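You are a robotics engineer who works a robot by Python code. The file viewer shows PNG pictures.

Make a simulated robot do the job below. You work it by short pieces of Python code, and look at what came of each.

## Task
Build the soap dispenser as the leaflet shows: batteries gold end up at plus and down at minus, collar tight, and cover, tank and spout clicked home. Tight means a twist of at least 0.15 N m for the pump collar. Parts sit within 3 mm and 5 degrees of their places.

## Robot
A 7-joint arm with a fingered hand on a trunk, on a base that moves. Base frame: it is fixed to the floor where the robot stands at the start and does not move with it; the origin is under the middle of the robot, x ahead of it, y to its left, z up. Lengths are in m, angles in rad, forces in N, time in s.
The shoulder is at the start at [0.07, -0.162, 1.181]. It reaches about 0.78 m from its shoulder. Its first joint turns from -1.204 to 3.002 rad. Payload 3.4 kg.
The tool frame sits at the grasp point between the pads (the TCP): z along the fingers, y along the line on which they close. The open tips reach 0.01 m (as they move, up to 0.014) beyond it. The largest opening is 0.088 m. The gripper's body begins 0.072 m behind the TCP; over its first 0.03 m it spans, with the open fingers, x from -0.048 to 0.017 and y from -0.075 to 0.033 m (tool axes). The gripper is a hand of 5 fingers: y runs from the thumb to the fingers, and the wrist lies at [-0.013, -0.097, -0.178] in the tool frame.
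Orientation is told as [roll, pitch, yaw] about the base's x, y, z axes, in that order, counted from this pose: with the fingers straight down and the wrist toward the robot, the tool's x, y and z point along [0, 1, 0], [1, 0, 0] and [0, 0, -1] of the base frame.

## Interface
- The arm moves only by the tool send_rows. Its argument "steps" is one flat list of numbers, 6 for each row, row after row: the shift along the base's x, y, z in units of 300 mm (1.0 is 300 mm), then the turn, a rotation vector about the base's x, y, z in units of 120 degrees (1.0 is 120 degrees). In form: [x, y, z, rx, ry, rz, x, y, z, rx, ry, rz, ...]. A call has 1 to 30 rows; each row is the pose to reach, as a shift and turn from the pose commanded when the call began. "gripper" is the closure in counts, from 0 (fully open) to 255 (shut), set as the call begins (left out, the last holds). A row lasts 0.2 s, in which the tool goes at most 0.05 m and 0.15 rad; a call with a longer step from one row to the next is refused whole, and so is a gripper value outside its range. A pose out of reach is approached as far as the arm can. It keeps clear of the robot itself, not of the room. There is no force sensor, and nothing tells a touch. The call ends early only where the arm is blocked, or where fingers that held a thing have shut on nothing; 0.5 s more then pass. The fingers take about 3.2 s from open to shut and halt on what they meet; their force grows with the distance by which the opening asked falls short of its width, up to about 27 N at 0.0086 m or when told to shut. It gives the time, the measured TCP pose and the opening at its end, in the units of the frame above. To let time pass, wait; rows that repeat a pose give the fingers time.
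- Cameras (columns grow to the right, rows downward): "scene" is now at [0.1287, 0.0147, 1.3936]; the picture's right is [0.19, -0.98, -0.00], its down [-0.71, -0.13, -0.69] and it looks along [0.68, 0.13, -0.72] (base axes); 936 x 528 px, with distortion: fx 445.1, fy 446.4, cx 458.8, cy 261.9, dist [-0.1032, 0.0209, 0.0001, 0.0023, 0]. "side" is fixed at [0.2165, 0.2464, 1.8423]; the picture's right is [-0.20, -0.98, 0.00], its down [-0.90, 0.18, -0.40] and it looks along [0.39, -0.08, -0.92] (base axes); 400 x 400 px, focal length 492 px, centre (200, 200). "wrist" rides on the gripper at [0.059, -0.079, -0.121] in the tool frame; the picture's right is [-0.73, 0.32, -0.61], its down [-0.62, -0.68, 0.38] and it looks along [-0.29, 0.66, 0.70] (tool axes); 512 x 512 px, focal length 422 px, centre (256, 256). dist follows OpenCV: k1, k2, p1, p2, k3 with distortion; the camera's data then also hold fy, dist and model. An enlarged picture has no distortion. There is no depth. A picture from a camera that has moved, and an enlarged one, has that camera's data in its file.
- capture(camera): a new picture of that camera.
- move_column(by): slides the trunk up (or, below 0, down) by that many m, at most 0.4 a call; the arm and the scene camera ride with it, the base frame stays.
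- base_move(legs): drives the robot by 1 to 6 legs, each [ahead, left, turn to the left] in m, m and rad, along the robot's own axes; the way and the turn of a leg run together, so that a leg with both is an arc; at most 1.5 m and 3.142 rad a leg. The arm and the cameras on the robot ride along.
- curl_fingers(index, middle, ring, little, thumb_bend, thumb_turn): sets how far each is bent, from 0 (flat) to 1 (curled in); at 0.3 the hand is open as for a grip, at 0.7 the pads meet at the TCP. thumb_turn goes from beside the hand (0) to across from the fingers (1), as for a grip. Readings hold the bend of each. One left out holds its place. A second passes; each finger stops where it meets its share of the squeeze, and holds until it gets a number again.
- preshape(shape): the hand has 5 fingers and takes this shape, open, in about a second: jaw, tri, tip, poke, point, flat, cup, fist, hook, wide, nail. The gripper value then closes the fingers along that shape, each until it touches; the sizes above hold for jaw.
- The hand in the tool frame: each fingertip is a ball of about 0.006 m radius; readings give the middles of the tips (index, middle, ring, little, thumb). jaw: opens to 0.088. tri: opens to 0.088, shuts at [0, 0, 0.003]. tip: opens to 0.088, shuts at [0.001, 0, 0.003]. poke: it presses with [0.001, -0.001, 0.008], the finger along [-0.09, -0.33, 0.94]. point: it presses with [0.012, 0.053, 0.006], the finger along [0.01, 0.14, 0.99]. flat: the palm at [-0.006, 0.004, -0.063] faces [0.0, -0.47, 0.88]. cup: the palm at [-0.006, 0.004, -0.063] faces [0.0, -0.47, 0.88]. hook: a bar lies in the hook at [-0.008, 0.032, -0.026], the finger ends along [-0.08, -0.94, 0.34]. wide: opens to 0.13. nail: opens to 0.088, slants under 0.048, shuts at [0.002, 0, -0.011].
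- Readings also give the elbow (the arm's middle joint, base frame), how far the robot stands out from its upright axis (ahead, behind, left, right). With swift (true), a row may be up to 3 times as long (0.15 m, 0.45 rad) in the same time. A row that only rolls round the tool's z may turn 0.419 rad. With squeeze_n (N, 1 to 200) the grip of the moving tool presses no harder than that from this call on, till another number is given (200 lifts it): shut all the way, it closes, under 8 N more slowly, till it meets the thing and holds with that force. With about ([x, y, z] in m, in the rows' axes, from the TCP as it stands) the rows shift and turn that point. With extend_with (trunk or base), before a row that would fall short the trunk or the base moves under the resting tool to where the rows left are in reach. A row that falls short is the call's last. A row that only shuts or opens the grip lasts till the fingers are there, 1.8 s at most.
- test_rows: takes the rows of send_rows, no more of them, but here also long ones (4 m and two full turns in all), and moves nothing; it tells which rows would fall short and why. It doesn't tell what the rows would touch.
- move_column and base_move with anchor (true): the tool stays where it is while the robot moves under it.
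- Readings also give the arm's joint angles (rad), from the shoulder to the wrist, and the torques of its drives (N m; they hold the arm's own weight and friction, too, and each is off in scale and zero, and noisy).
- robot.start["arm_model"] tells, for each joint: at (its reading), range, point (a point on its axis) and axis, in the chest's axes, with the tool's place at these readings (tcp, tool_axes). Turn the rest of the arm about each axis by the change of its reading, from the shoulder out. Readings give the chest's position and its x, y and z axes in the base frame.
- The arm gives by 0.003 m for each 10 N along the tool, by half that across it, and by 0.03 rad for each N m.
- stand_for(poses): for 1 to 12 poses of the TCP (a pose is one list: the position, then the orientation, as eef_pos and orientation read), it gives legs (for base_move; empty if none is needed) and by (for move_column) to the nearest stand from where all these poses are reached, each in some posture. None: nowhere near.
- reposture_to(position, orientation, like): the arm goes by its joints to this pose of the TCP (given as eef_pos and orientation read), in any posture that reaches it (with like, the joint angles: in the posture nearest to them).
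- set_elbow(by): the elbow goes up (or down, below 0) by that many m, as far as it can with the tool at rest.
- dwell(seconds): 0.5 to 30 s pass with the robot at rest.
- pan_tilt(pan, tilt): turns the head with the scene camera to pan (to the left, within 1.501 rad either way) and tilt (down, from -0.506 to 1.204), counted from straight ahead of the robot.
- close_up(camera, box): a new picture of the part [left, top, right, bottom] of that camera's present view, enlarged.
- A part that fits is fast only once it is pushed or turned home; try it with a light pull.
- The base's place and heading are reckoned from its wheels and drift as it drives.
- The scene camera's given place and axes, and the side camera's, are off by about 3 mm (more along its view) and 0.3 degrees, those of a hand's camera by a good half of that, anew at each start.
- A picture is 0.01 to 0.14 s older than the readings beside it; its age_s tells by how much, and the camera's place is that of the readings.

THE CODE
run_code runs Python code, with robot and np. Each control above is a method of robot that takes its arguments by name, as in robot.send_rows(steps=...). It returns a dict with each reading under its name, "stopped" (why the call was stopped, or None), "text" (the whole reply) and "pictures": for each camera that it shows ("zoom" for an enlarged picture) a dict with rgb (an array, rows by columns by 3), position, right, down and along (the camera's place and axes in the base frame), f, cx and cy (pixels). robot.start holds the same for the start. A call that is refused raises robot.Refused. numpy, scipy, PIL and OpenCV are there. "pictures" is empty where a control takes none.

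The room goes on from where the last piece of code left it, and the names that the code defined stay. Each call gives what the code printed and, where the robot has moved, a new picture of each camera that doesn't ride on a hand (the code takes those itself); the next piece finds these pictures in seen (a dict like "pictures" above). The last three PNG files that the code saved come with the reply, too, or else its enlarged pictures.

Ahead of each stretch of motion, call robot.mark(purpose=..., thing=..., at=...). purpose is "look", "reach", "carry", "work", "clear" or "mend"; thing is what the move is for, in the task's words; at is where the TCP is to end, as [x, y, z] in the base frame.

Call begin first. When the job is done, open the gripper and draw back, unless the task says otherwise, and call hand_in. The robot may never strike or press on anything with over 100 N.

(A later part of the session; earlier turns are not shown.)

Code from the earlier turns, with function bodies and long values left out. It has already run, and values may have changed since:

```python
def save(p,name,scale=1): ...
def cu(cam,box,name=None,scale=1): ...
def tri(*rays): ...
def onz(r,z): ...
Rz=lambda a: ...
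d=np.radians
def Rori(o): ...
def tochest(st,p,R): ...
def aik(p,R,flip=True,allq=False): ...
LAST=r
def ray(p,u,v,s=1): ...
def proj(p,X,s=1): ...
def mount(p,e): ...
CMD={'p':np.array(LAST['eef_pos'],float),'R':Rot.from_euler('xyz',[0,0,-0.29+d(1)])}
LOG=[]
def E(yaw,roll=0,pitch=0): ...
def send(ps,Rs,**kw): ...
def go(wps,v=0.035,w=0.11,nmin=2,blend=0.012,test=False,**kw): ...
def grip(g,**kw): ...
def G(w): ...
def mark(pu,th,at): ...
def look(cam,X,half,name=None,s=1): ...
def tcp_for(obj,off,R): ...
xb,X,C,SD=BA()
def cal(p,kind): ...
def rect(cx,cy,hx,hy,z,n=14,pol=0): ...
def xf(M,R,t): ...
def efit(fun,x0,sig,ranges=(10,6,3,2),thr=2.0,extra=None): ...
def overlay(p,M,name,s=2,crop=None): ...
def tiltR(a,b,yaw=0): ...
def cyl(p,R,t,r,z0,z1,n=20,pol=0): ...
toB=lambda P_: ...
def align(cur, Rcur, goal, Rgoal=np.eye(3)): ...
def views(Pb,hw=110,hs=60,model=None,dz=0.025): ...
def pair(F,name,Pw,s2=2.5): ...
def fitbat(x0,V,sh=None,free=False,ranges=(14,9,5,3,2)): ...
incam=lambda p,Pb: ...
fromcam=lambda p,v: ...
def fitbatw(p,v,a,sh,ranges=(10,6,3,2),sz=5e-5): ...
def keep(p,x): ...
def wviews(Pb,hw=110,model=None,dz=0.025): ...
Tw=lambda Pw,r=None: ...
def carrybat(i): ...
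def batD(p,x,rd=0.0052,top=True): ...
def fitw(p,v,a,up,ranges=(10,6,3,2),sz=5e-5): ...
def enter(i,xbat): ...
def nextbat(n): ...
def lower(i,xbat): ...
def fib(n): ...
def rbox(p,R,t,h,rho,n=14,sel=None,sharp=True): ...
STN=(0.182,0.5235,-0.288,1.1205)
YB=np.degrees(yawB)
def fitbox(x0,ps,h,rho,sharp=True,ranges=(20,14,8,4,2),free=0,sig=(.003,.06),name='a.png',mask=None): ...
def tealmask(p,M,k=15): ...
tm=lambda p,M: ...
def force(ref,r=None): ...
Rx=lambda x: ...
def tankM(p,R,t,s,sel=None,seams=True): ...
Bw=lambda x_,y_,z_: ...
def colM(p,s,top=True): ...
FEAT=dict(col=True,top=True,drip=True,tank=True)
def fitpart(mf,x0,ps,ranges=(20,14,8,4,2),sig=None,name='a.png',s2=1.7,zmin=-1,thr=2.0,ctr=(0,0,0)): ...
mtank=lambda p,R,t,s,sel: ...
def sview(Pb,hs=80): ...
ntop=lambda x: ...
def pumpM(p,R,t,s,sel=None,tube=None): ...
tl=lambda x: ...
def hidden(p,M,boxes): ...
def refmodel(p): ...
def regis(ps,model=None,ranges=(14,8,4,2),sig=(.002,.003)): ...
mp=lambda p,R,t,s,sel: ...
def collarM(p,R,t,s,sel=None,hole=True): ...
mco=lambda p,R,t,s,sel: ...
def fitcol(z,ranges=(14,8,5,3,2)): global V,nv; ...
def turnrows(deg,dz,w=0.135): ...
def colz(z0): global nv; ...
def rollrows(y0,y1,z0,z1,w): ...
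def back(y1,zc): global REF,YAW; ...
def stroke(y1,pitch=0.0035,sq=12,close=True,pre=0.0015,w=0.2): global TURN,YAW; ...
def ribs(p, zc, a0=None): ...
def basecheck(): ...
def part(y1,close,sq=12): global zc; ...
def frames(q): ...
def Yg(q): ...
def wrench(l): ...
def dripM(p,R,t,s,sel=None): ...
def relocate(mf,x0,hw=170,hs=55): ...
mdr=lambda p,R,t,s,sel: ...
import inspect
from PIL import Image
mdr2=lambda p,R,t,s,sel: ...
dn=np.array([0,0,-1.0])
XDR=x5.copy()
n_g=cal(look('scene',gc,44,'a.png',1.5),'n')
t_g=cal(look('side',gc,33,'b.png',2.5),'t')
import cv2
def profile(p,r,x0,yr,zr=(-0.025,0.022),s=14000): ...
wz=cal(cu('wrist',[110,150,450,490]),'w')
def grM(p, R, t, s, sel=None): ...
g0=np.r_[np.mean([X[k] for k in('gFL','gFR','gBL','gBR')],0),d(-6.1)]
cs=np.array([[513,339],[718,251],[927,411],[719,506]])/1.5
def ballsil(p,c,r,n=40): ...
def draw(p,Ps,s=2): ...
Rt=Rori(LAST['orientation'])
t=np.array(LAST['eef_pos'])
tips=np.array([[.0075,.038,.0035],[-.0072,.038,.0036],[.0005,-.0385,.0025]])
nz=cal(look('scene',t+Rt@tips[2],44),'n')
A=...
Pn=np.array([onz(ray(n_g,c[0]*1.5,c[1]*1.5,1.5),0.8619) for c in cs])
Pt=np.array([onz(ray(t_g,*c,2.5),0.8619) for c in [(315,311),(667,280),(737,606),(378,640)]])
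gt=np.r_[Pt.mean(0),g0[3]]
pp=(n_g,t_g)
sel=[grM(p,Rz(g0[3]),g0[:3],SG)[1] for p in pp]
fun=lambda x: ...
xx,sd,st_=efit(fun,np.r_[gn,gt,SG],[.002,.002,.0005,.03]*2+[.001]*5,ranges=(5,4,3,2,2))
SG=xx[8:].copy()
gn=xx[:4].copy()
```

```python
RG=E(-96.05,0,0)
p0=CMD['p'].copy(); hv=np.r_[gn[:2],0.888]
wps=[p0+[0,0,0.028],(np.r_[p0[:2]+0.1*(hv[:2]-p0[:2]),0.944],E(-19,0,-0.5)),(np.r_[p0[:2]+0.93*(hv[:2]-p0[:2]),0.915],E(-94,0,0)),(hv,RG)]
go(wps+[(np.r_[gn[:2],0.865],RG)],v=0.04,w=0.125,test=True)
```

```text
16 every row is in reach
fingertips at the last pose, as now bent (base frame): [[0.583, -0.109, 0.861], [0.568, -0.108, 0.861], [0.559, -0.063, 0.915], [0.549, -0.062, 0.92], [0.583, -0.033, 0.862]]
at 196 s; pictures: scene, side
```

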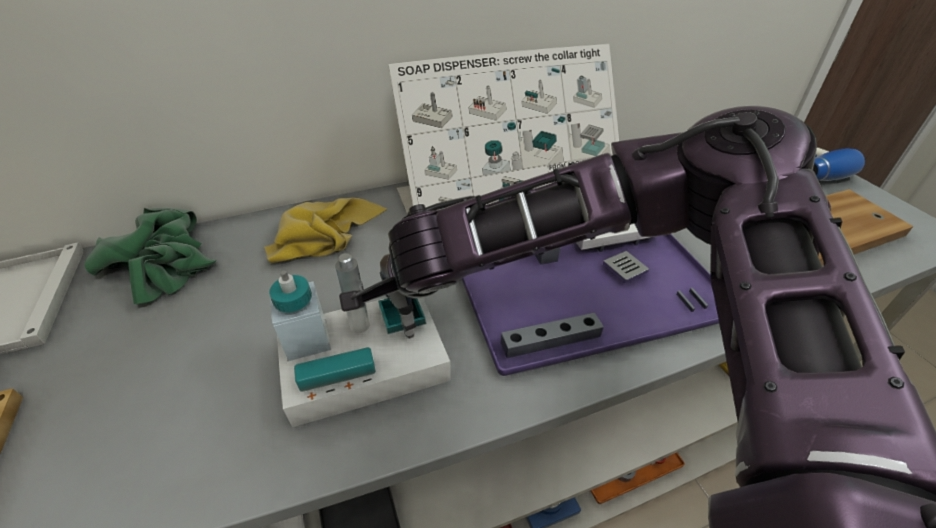

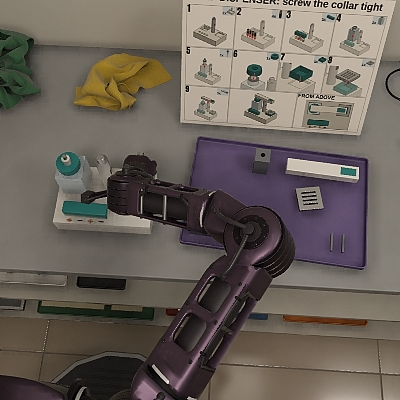

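```python
mark('reach','grille',np.r_[gn[:2],0.8657])
go(wps,v=0.037,w=0.125)
wv=cal(look('wrist',gn[:3],170),'w'); save(wv,'b.png',2)
M,sel=grM(wv,Rz(gn[3]),gn[:3],SG); overlay(wv,M,'a.png',2)
```

```text
t 199.9 stop None pos [0.5791, -0.0713, 0.8891] err mm [-1.  -0.   1.1] ori [ -0.23  -0.23 -96.03] w 0.0635 
   q [1.803, 0.923, -2.194, 1.26, 1.178, -1.319, 1.84] tau [16.33, -1.04, 2.51, -0.53, -0.64, -0.16, -0.03] chest z 1.1214
at 200 s; pictures: scene, side, b.png, a.png
```

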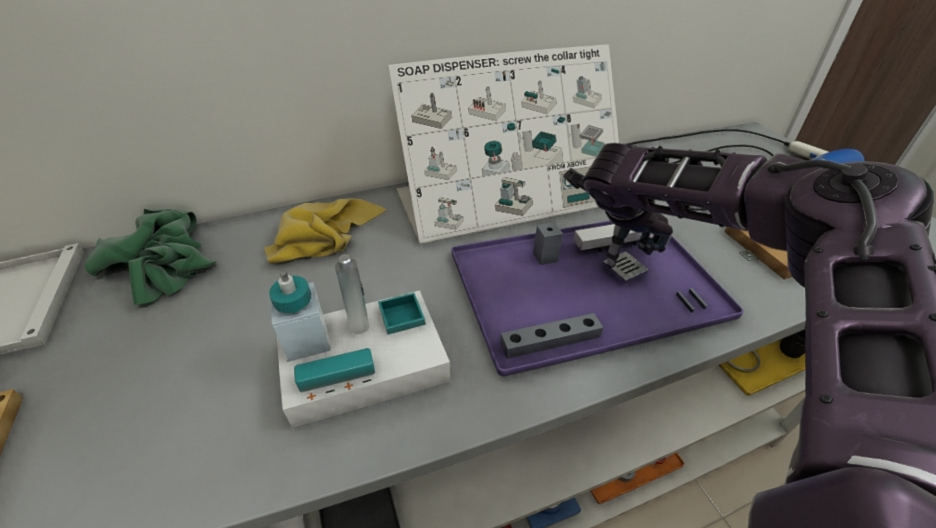

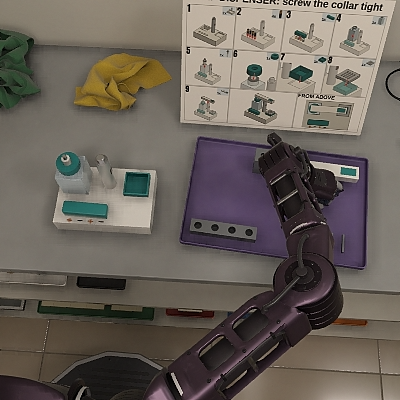

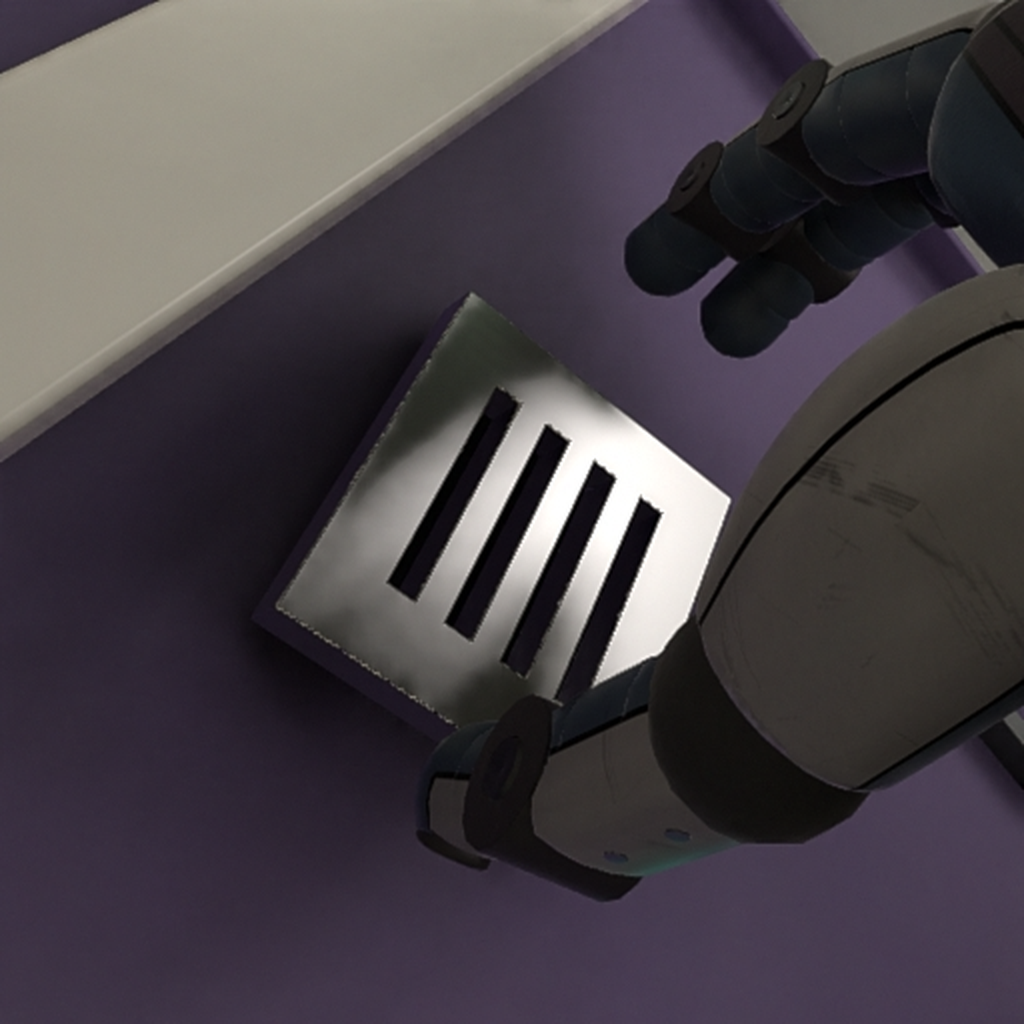

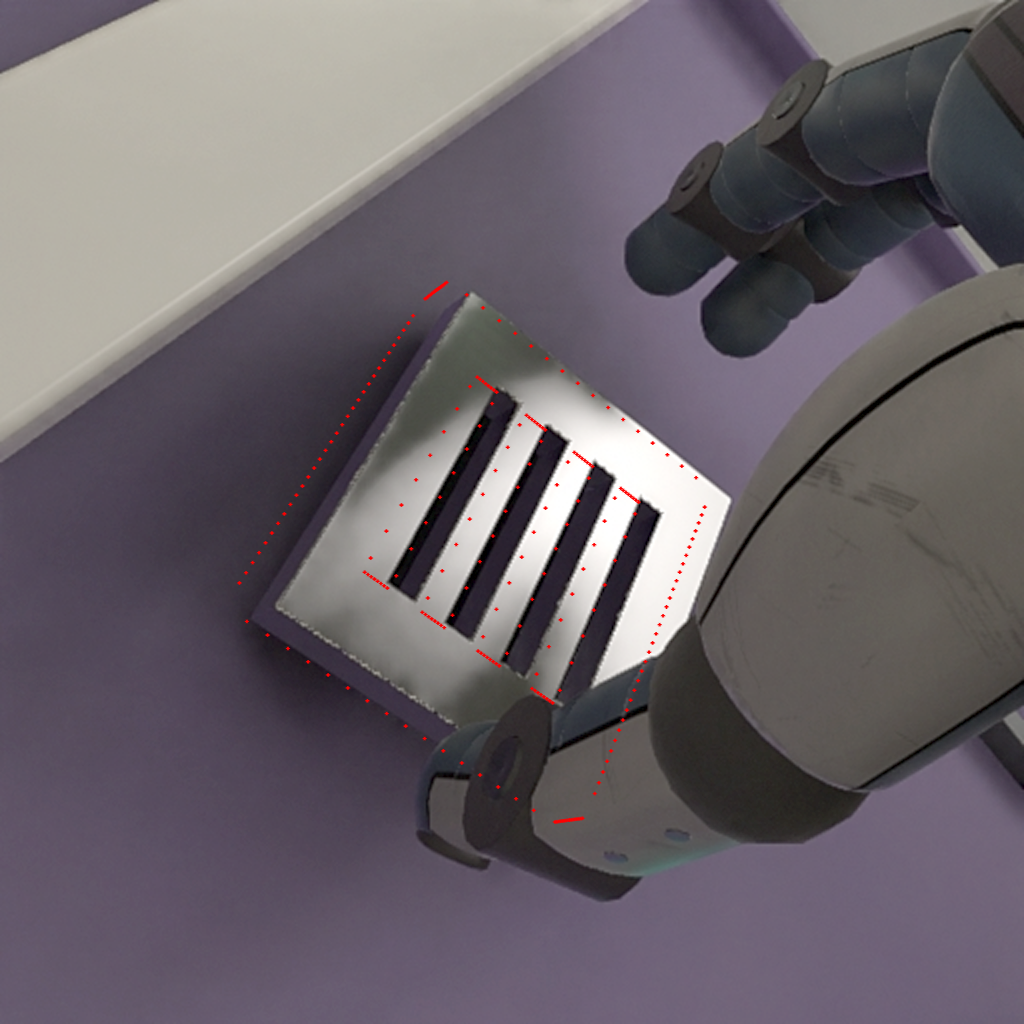

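```python
Pw_=np.array([onz(ray(wv,*c,2),gn[2]) for c in [(277,607),(731,499)]]); gw0=np.r_[Pw_.mean(0),0,0,gn[3]]
fun=lambda x:[(wv,grM(wv,tiltR(*x[3:6]),x[:3],SG,sel)[0])]
xw,sd,st_=efit(fun,gw0,[.003]*3+[.01,.01,.03],ranges=(6,4,3,2,2)); print(np.round(xw[:3]*1e3,2),np.degrees(xw[3:]),sd*1e3,st_,'in tool',Tw(xw[:3])*1e3)
overlay(*fun(xw)[0],'a.png',2)
n2_=cal(look('scene',gn[:3]+[0,0,0.015],44),'n'); s2_=grM(n2_,Rz(gn[3]),gn[:3],SG)[1]
fun2=lambda x:[(n2_,grM(n2_,Rz(x[3]),x[:3],SG,s2_)[0])]
xn,sd,st_=efit(fun2,gn,[.002,.002,.0005,.03],ranges=(6,4,3,2,2)); print(np.round(xn*1e3,2),st_,'in tool',Tw(xn[:3])*1e3)
Rt=Rori(LAST['orientation']); t=np.array(LAST['eef_pos'])
ends=tips+np.array([[0,0,.003],[0,0,.003],[0,0,.0048]])
A=draw(n2_,[np.vstack([ballsil(n2_,t+Rt@c,0.006) for c in ends]),np.vstack([ballsil(n2_,t+Rt@c+xn[:3]-xw[:3],0.006) for c in ends]),fun2(xn)[0][1][:,:3]],1.6); Image.fromarray(A).save('b.png')
```

```text
[577.06 -70.98 863.56] [ 0.1505  0.3091 -6.0243] [0.0658 0.0855 0.1724 3.2503 3.2426 1.4621] (193, 211, 0.34) in tool [-1.9619 -0.2095 25.5474]
[ 580.07  -71.24  862.17 -105.01] (220, 230, 0.3) in tool [ 1.0684 -0.2677 26.9246]
at 200 s; pictures: a.png, b.png
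```

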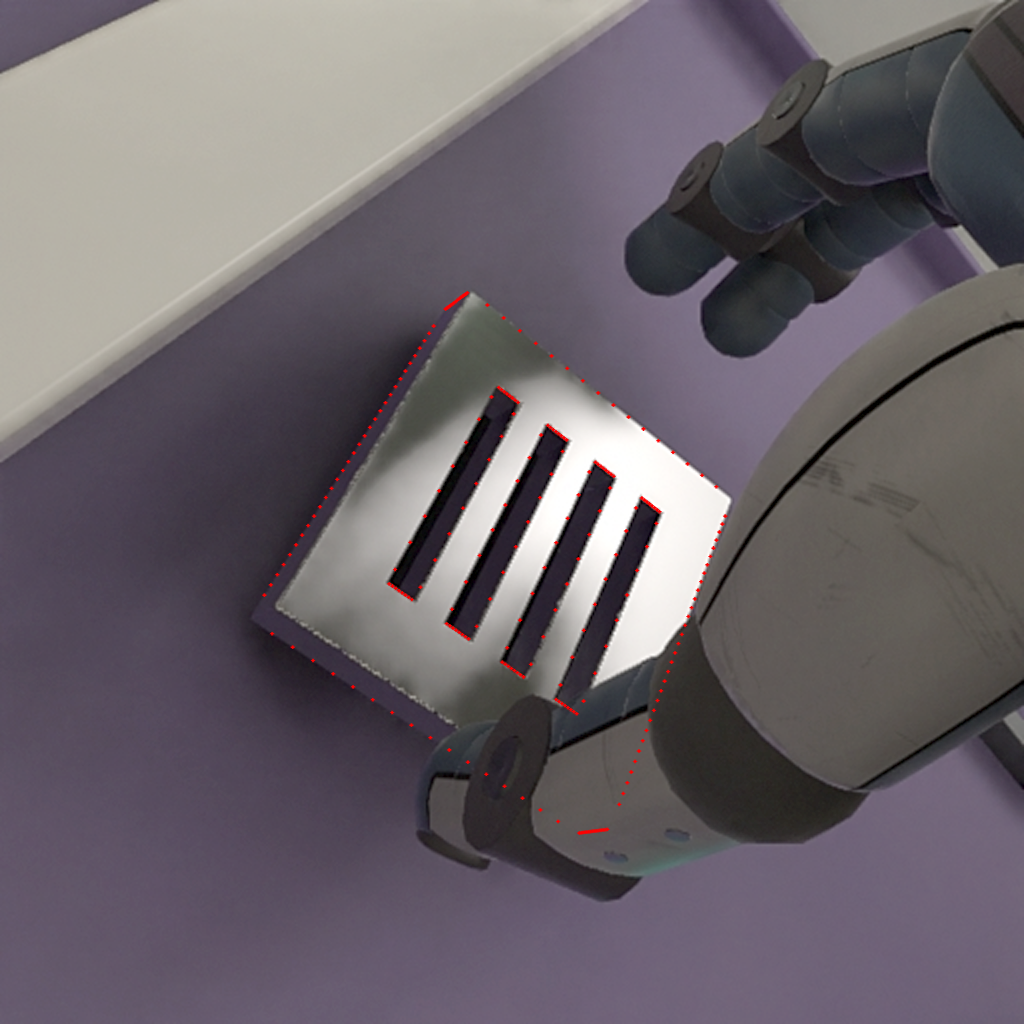

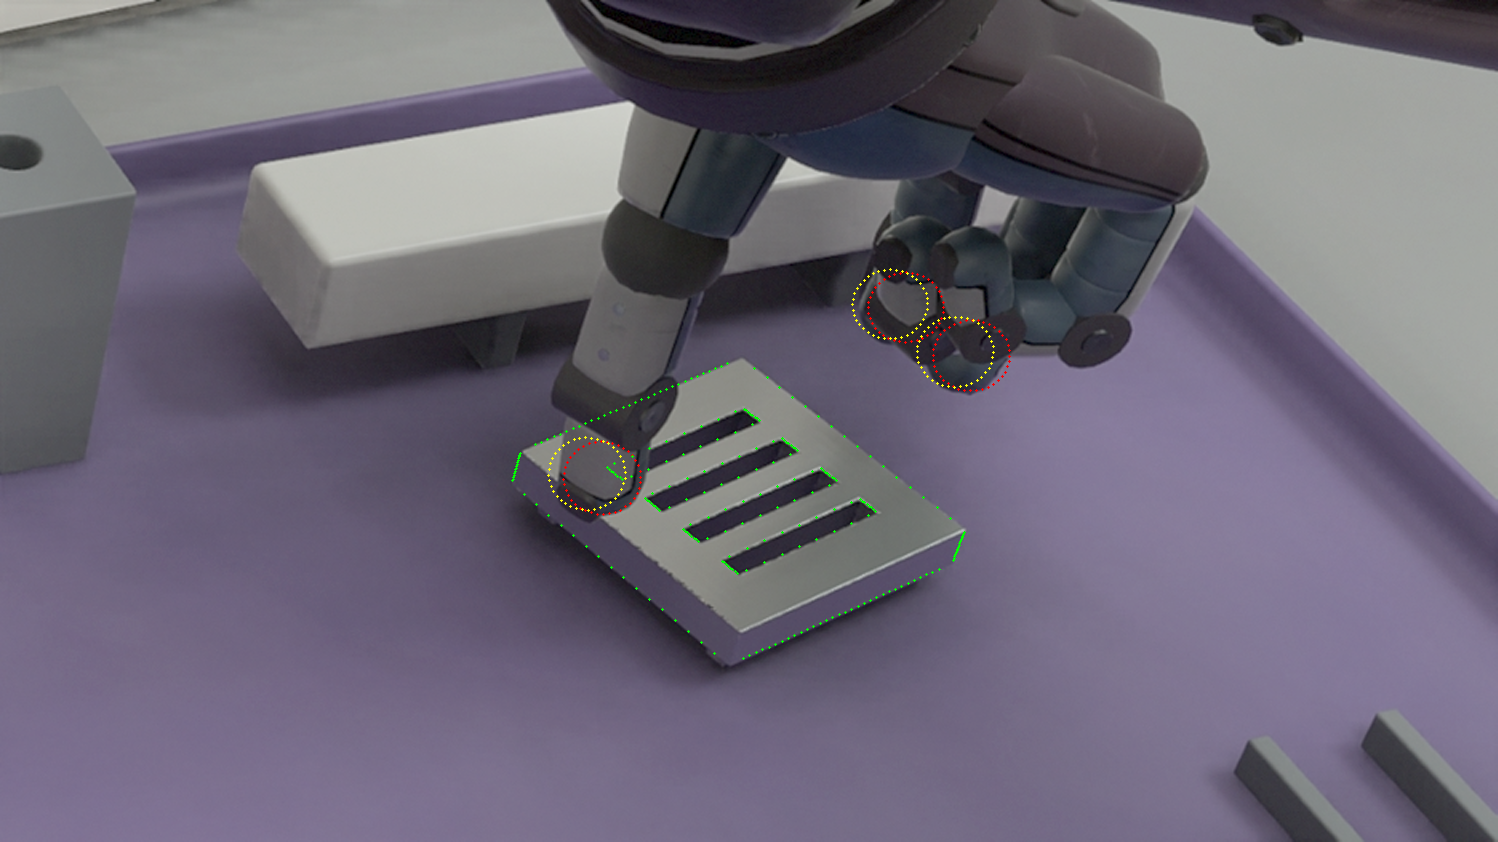

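```python
REF=LAST
pg=CMD['p']+np.array([-0.001,0.0003,-0.0223])
go([pg],v=0.012); force(REF)
r=grip(G(0.038),squeeze_n=10); force(REF)
print(r['gripper_width'],r['fingertips'],np.round(wrench(LOG[-1])[0],2))
wv=cal(look('wrist',gn[:3],170),'w')
fun=lambda x:[(wv,grM(wv,tiltR(*x[3:6]),x[:3],SG,sel)[0])]
xw2,sd,st_=efit(fun,xw,[.003]*3+[.03,.03,.03],ranges=(9,6,4,3,2,2)); print(np.round(xw2[:3]*1e3,2),np.degrees(xw2[3:]),sd*1e3,st_,'in tool',Tw(xw2[:3])*1e3)
overlay(*fun(xw2)[0],'a.png',2); look('scene',gn[:3]+[0,0,0.015],44,'b.png',1.3)
```

```text
t 201.2 stop None pos [0.5783, -0.0704, 0.8666] err mm [-0.8  0.6  0.9] ori [ -0.23  -0.34 -96.03] w 0.0635 
   q [1.751, 0.918, -2.19, 1.25, 1.159, -1.285, 1.869] tau [16.91, -0.6, 2.53, -0.6, -0.48, -0.19, -0.09] chest z 1.1214
force on hand (dispenser axes) N [ 0.7 -0.5 -0.5]
t 202.3 stop None pos [0.5783, -0.0706, 0.8666] err mm [-0.8  0.4  0.9] ori [ -0.23  -0.34 -96.03] w 0.0469 
   q [1.751, 0.918, -2.19, 1.25, 1.159, -1.285, 1.869] tau [16.37, -1.3, 2.75, -0.87, -0.54, -0.17, -0.08] chest z 1.1214
force on hand (dispenser axes) N [ 0.3 -0.4 -0.6]
0.0469 [[0.0079, 0.0304, 0.0024], [-0.007, 0.0298, 0.003], [-0.0212, -0.0057, -0.0501], [-0.0301, -0.0068, -0.0547], [-0.0003, -0.0299, 0.0035]] [-0.22 -0.21 -0.75 -0.02 -0.03  0.01]
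[576.95 -71.98 863.31] [ 0.264   0.329  -6.1112] [0.061  0.0832 0.1422 3.1529 3.798  1.5534] (166, 195, 0.34) in tool [-1.1854  1.496   3.3079]
at 202 s; pictures: scene, side, a.png, b.png
```

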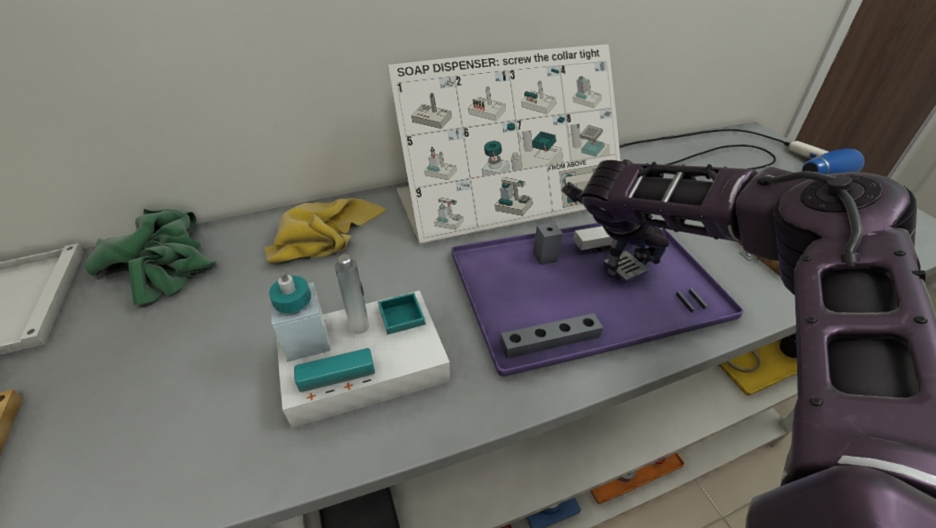

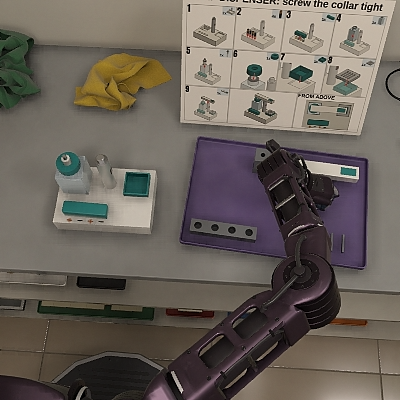

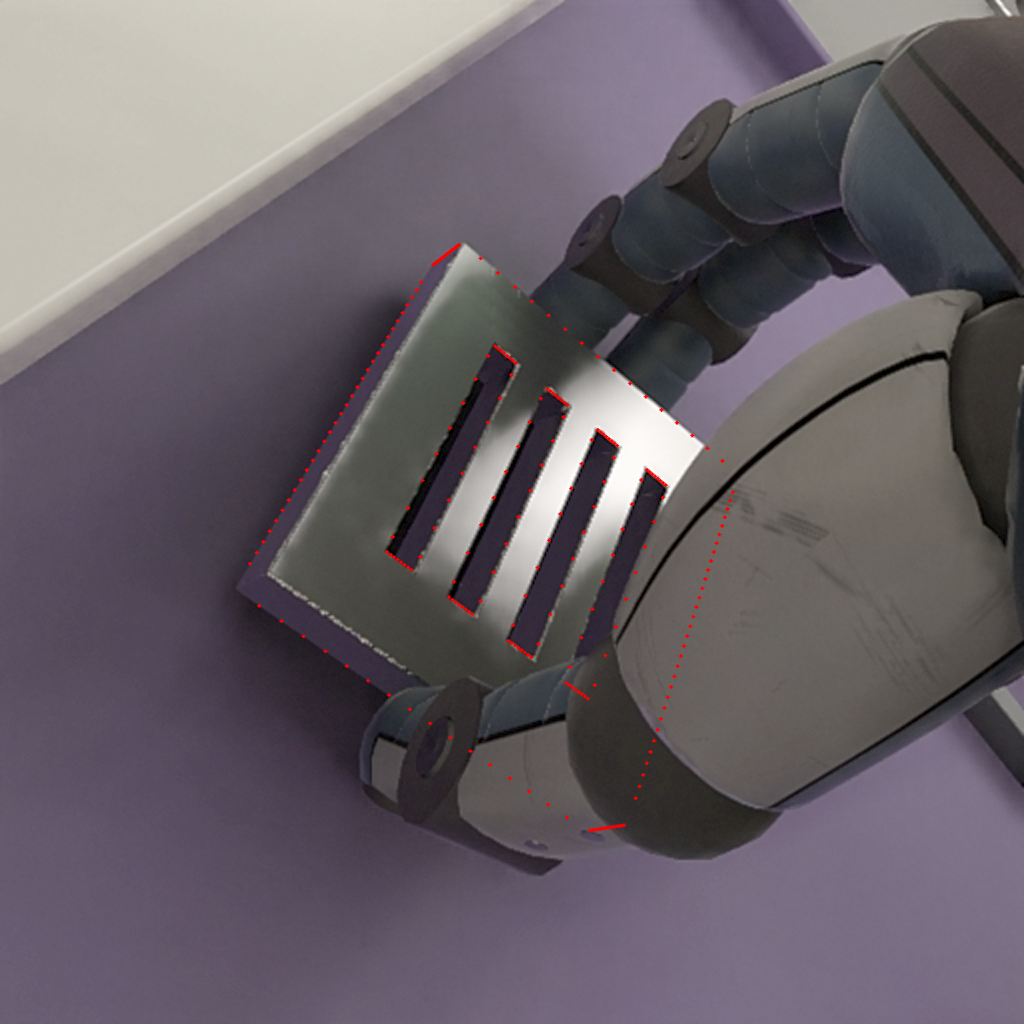

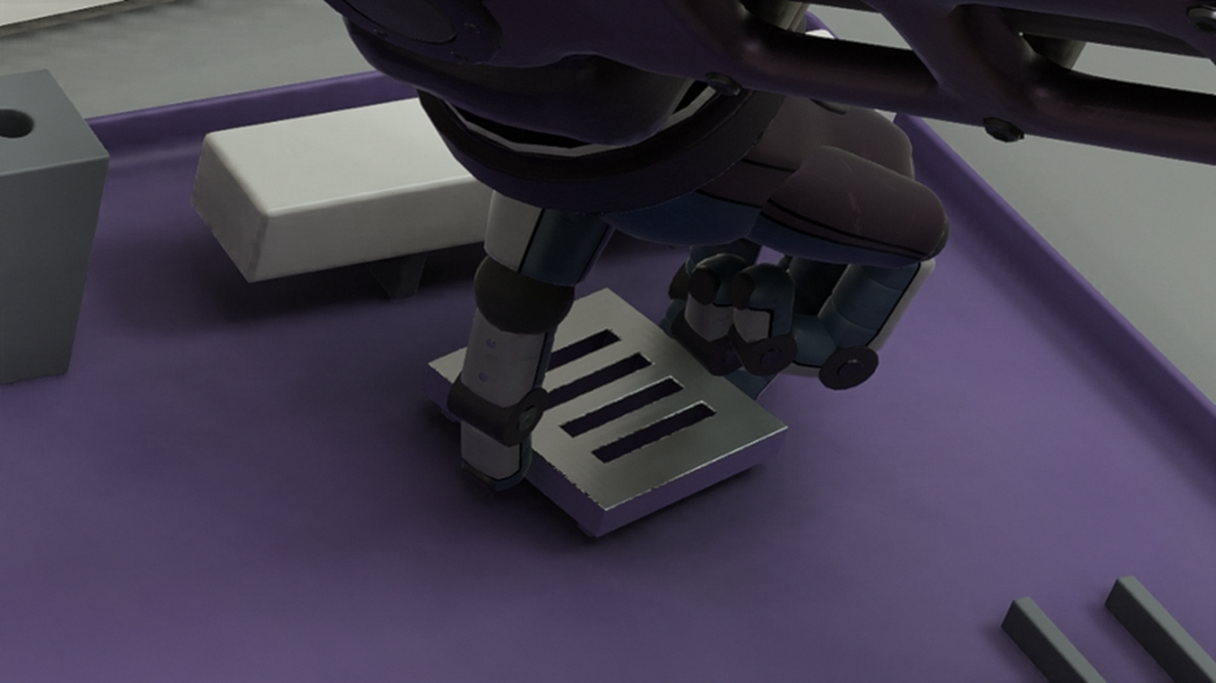

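```python
RG2=E(YB,0,0)
ph=tcp_for(Bw(XDR[0],XDR[1],0.0327+0.0012),[-0.001,0.0012,0.0033],RG2); p0=CMD['p'].copy()
wps=[p0+[0,0,0.03],(np.r_[p0[:2]+0.08*(ph[:2]-p0[:2]),0.925],E(-92,0,0)),(np.r_[p0[:2]+0.95*(ph[:2]-p0[:2]),0.944],E(YB-1,0,0)),(ph,RG2)]
mark('carry','grille',ph-[0,0,0.013])
go(wps,v=0.034,w=0.115)
REF=LAST
FEAT['occ'][-1]=((0,-93,0),(56,-37,35))
ps=views([0.028,-0.065,0.0],hw=170,hs=70,dz=0.022)
mgr=lambda p,R,t,s,sel:grM(p,R@Rz(np.pi/2),t,SG,sel)
y1=fitpart(mgr,np.r_[XDR[:2],0.0327,0,0,0],ps,ranges=(8,6,4,3,2),ctr=(0,0,-0.005))
```

```text
t 205.9 stop None pos [0.67, 0.2932, 0.9227] err mm [-2.8  0.9 -1.3] ori [ -0.11   0.06 -15.18] w 0.0472 
   q [1.885, 0.613, -2.056, 1.932, 1.019, -1.066, 1.508] tau [16.65, -0.27, 3.37, -0.57, -0.61, 0.14, -0.02] chest z 1.1197
regis [-0.3  0.8  1.4 -0.3  1.3  0.6] (151, 167, 0.29)
regis [ 0.   0.9  1.6  0.4 -0.8  0.3] (228, 233, 0.22)
pos [ 25.42 -63.81  31.72] deg [-0.7   0.71 -0.33] shape [] sd [0.05 0.03 0.08 2.49 1.77 1.06] (535, 585, 0.35)
at 206 s; pictures: scene, side, a.png
```

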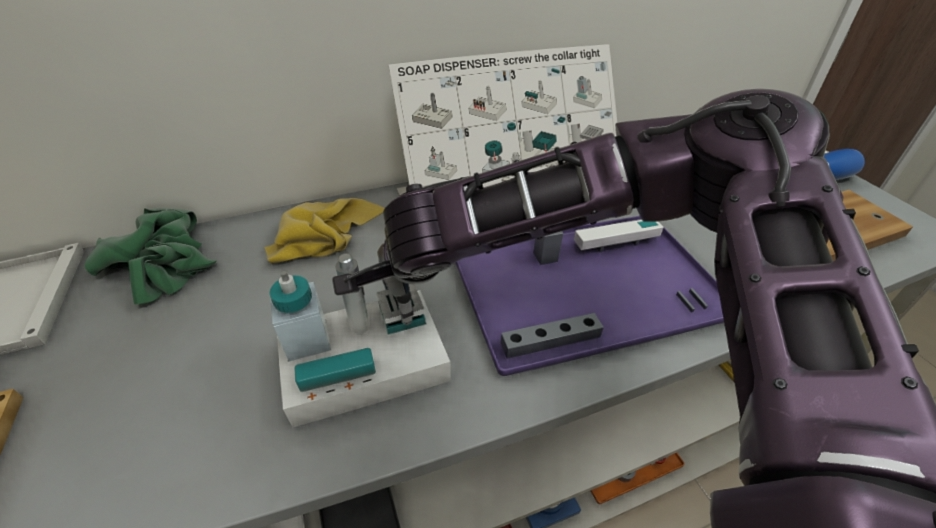

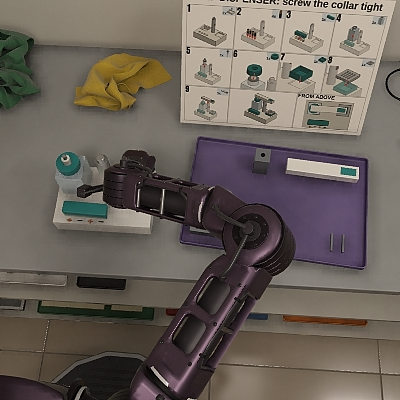

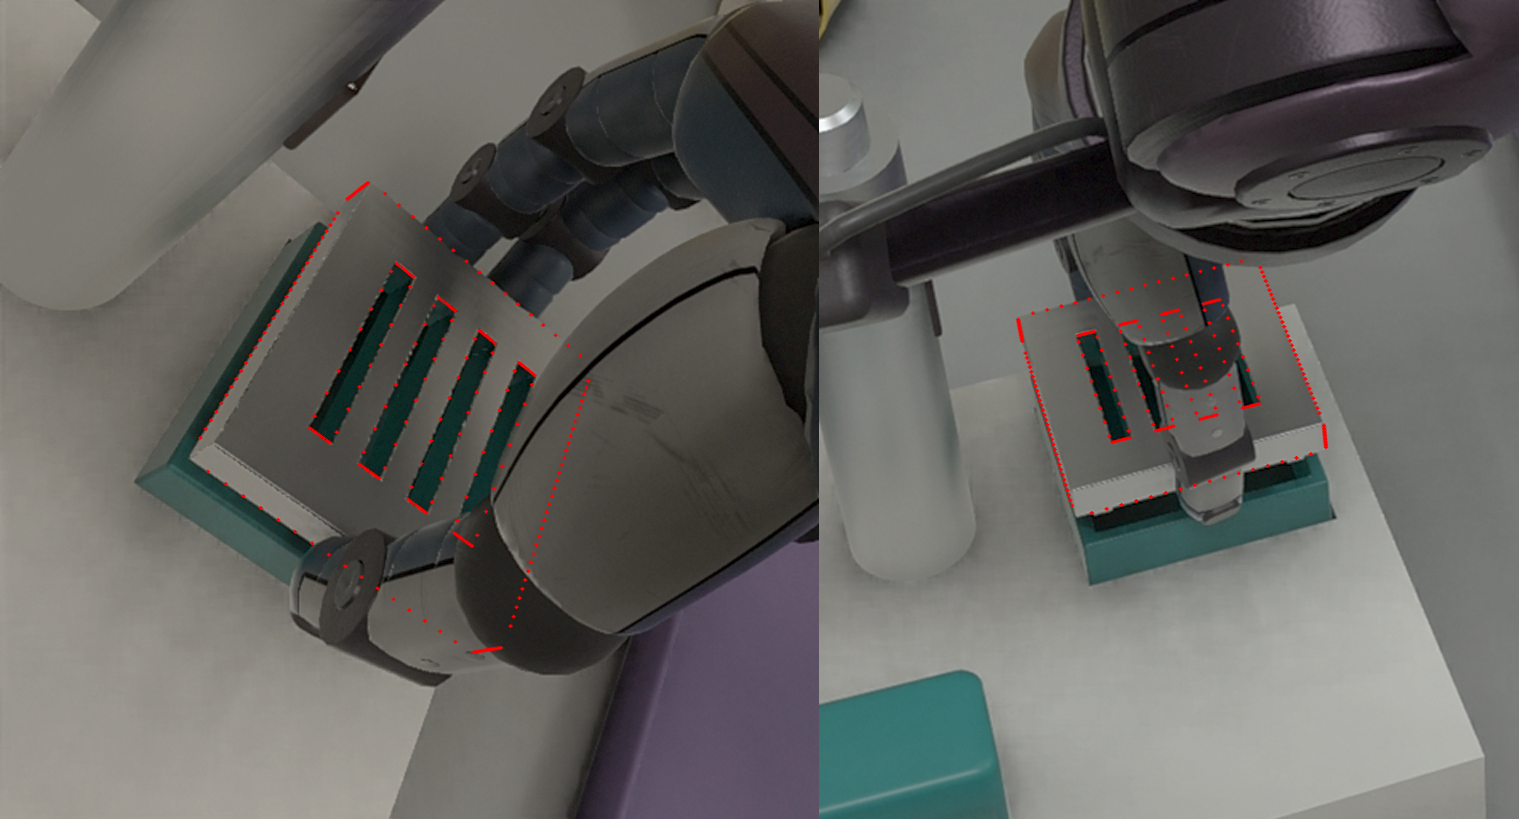

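```python
sc=np.array([0.633,-0.112,0.875])
n_s=cal(look('scene',sc,44),'n'); t_s=cal(look('side',sc,48),'t')
tg=align(y1[:3],tiltR(*y1[3:6]),np.r_[XDR[:2],0.0256],tiltR(0,0,XDR[5]))
go([tg],v=0.008)
FEAT['occ'][-1]=((0,-93,0),(56,-37,27))
ps=views([0.028,-0.065,0.0],hw=170,hs=70,dz=0.018)
y2=fitpart(mgr,np.r_[XDR[:2],0.0256,0,0,0],ps,ranges=(8,6,4,3,2),ctr=(0,0,-0.005))
```

```text
t 206.7 stop None pos [0.6742, 0.291, 0.9177] err mm [-0.4  0.1 -0.2] ori [  0.86  -0.52 -15.13] w 0.0472 
   q [1.866, 0.623, -2.056, 1.927, 0.988, -1.045, 1.52] tau [17.03, -0.14, 3.68, -0.28, -0.58, 0.12, -0.04] chest z 1.1197
regis [-1.1  0.2  1.4 -1.   0.2  1.9] (143, 150, 0.29)
regis [ 0.   0.7  1.6  0.1 -0.8  0.2] (232, 239, 0.24)
pos [ 28.79 -65.15  26.35] deg [ 0.19  0.17 -0.35] shape [] sd [0.05 0.03 0.08 2.42 1.78 1.01] (544, 588, 0.34)
at 207 s; pictures: scene, side, a.png
```

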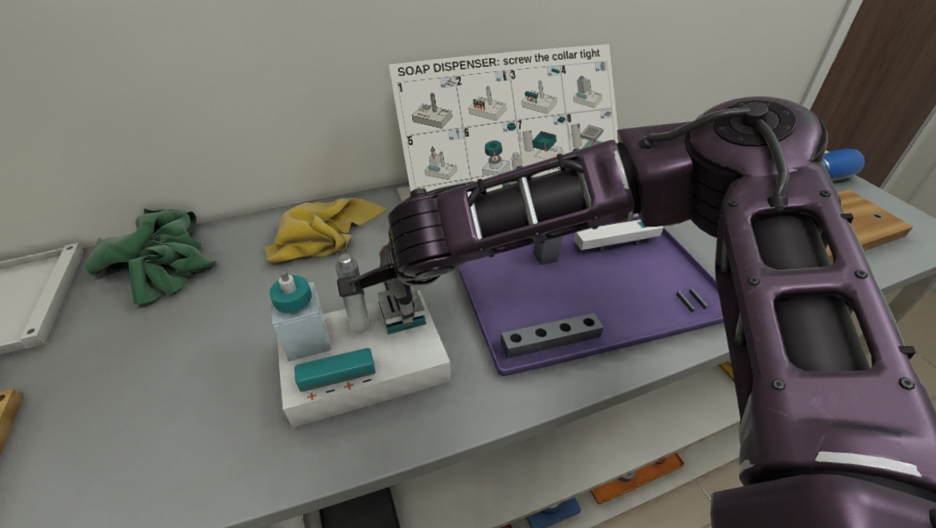

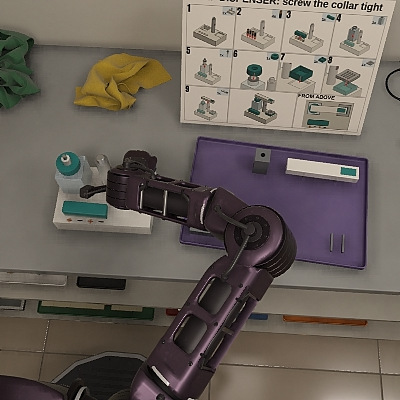

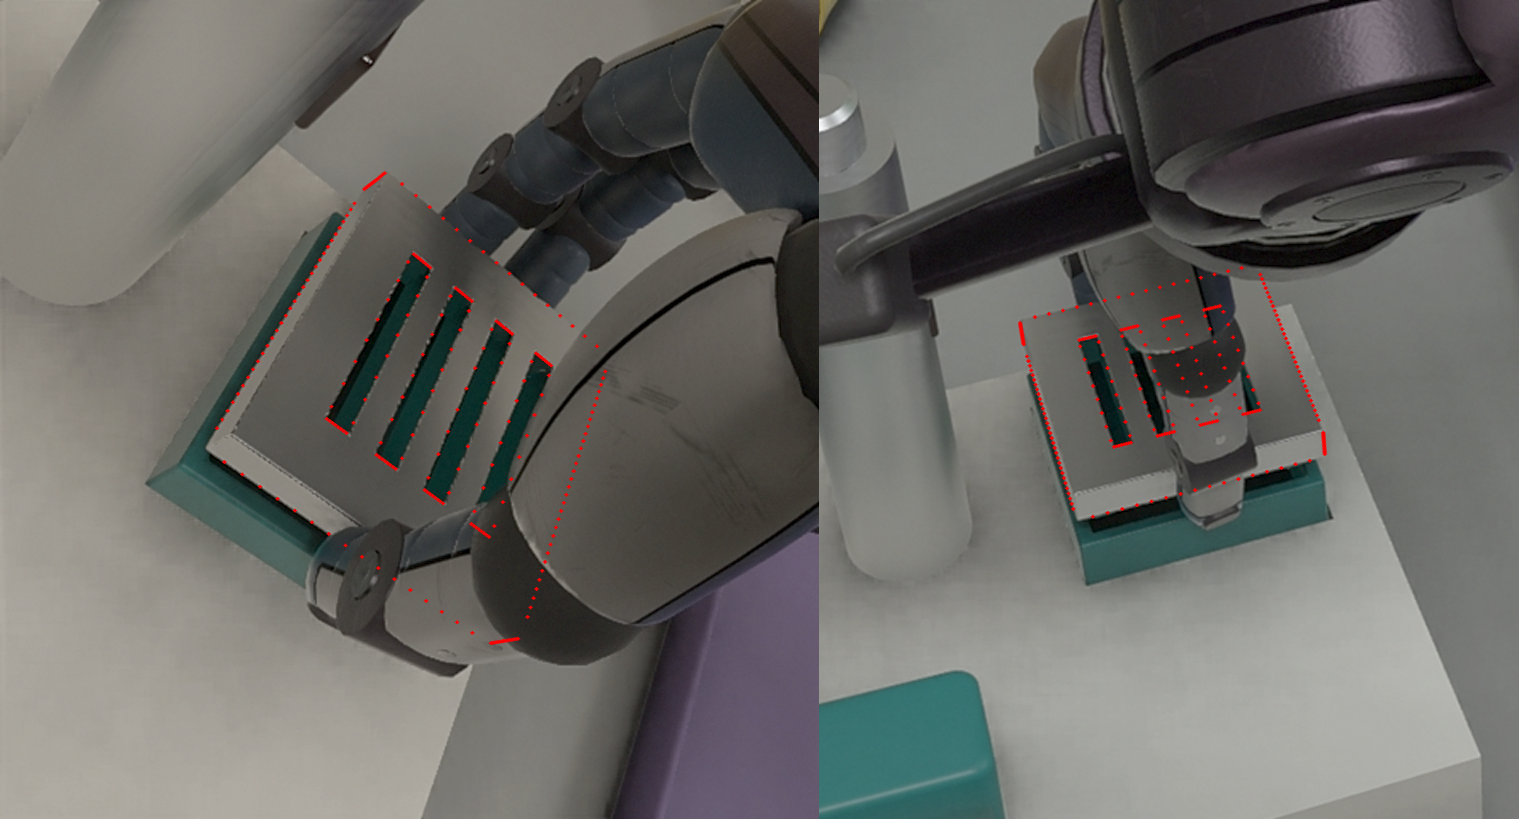

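```python
REF=LAST
tg=align(y2[:3],tiltR(0,0,y2[5]),np.r_[0.0279,-0.0648,0.0250],tiltR(0,0,XDR[5]))
send([tg[0],tg[0]+dn*0.0008,tg[0]+dn*0.0025,tg[0]+dn*0.0045],[tg[1]]*4)
force(REF); print(np.round(wrench(LOG[-1])[0],2))
FEAT['occ'][-1]=((0,-93,0),(56,-37,23))
ps=views([0.028,-0.065,0.0],hw=170,hs=70,dz=0.015)
y3=fitpart(mgr,np.r_[XDR[:2],0.0215,0,0,0],ps,ranges=(8,6,4,3,2),ctr=(0,0,-0.005))
```

```text
t 207.6 stop None pos [0.6727, 0.2913, 0.9117] err mm [-1.1 -0.2 -0.3] ori [  0.63  -0.86 -14.61] w 0.0472 
   q [1.854, 0.625, -2.058, 1.934, 0.96, -1.042, 1.529] tau [16.49, -0.8, 3.45, -0.36, -0.59, 0.1, -0.04] chest z 1.1197
force on hand (dispenser axes) N [-0.7 -0.3  1.2]
[-0.75 -0.83  0.58  0.05  0.05  0.04]
regis [-1.6 -0.   1.6 -1.3 -0.3  1.9] (133, 140, 0.25)
regis [ 0.   0.8  1.6  0.3 -0.9  0.2] (227, 237, 0.21)
pos [ 28.06 -64.79  21.28] deg [ 0.06 -0.34  0.15] shape [] sd [0.06 0.03 0.08 2.42 1.73 1.06] (536, 583, 0.34)
at 208 s; pictures: scene, side, a.png
```

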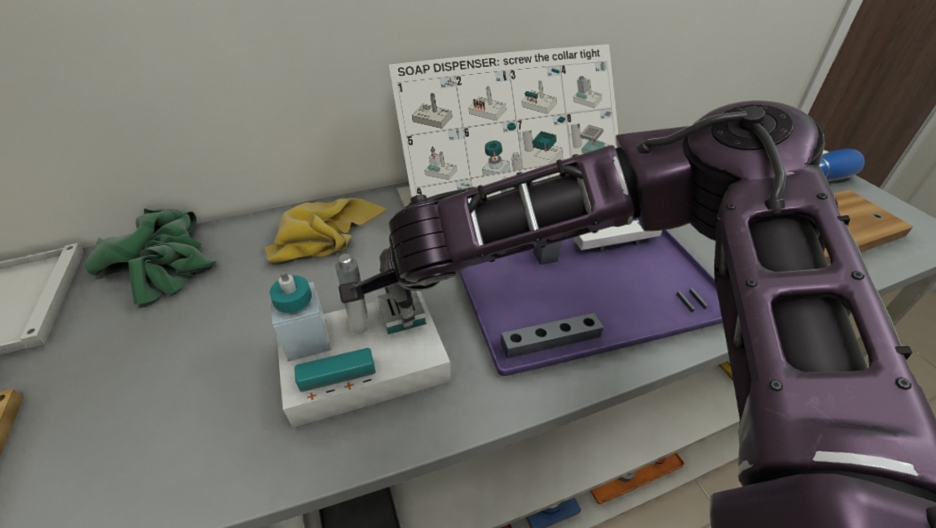

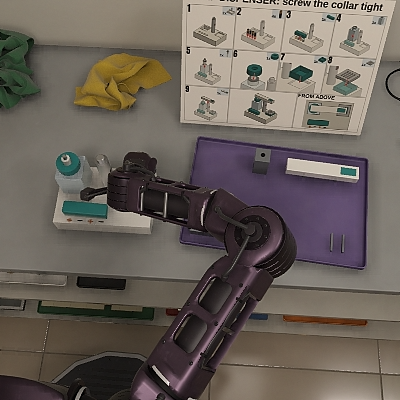

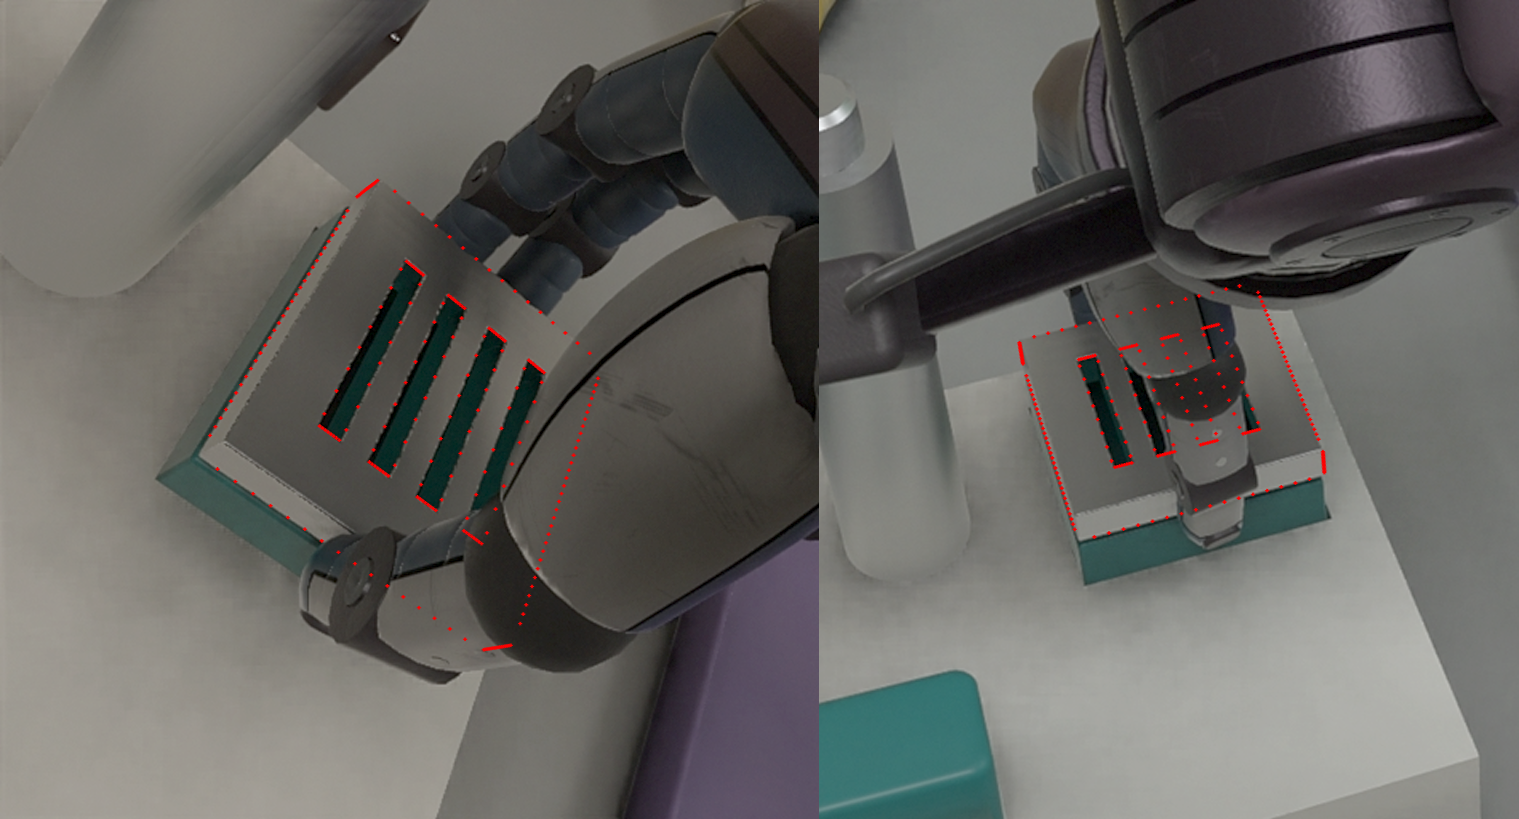

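```python
go([CMD['p']+dn*0.0026],v=0.008); force(REF); print(np.round(wrench(LOG[-1])[0],2))
mark('clear','grille',CMD['p'])
grip(G(0.062))
FEAT['occ'][-1]=((0,-93,0),(56,-37,21))
ps=views([0.028,-0.065,0.0],hw=170,hs=70,dz=0.015)
y4=fitpart(mgr,np.r_[XDR[:2],0.020,0,0,0],ps,ranges=(8,6,4,3,2),ctr=(0,0,-0.005))
save(n_s,'b.png',1.6); save(t_s,'c.png',3)
```

```text
t 208.3 stop None pos [0.6725, 0.2916, 0.91] err mm [-1.3  0.1  0.6] ori [  0.63  -0.97 -14.61] w 0.0469 
   q [1.847, 0.625, -2.059, 1.934, 0.951, -1.042, 1.532] tau [15.11, -0.76, 2.97, -0.19, -0.18, -0.03, -0.11] chest z 1.1197
force on hand (dispenser axes) N [0.8 0.3 2.4]
[ 0.25 -0.31  1.59  0.06 -0.08  0.02]
t 209.6 stop None pos [0.6737, 0.2908, 0.9092] err mm [-0.1 -0.7 -0.2] ori [  0.63  -0.86 -14.61] w 0.0644 
   q [1.845, 0.625, -2.059, 1.934, 0.949, -1.042, 1.534] tau [17.23, -0.33, 3.31, -0.36, -0.46, 0.05, -0.11] chest z 1.1197
regis [-1.1  0.8  1.3 -0.   0.2  2. ] (126, 131, 0.27)
regis [ 0.   0.7  1.6  0.2 -0.9  0.2] (234, 242, 0.25)
pos [ 27.9  -64.49  19.9 ] deg [-0.03  0.32 -0.03] shape [] sd [0.06 0.03 0.08 2.53 1.79 1.19] (511, 560, 0.34)
at 210 s; pictures: scene, side, a.png, b.png, c.png
```

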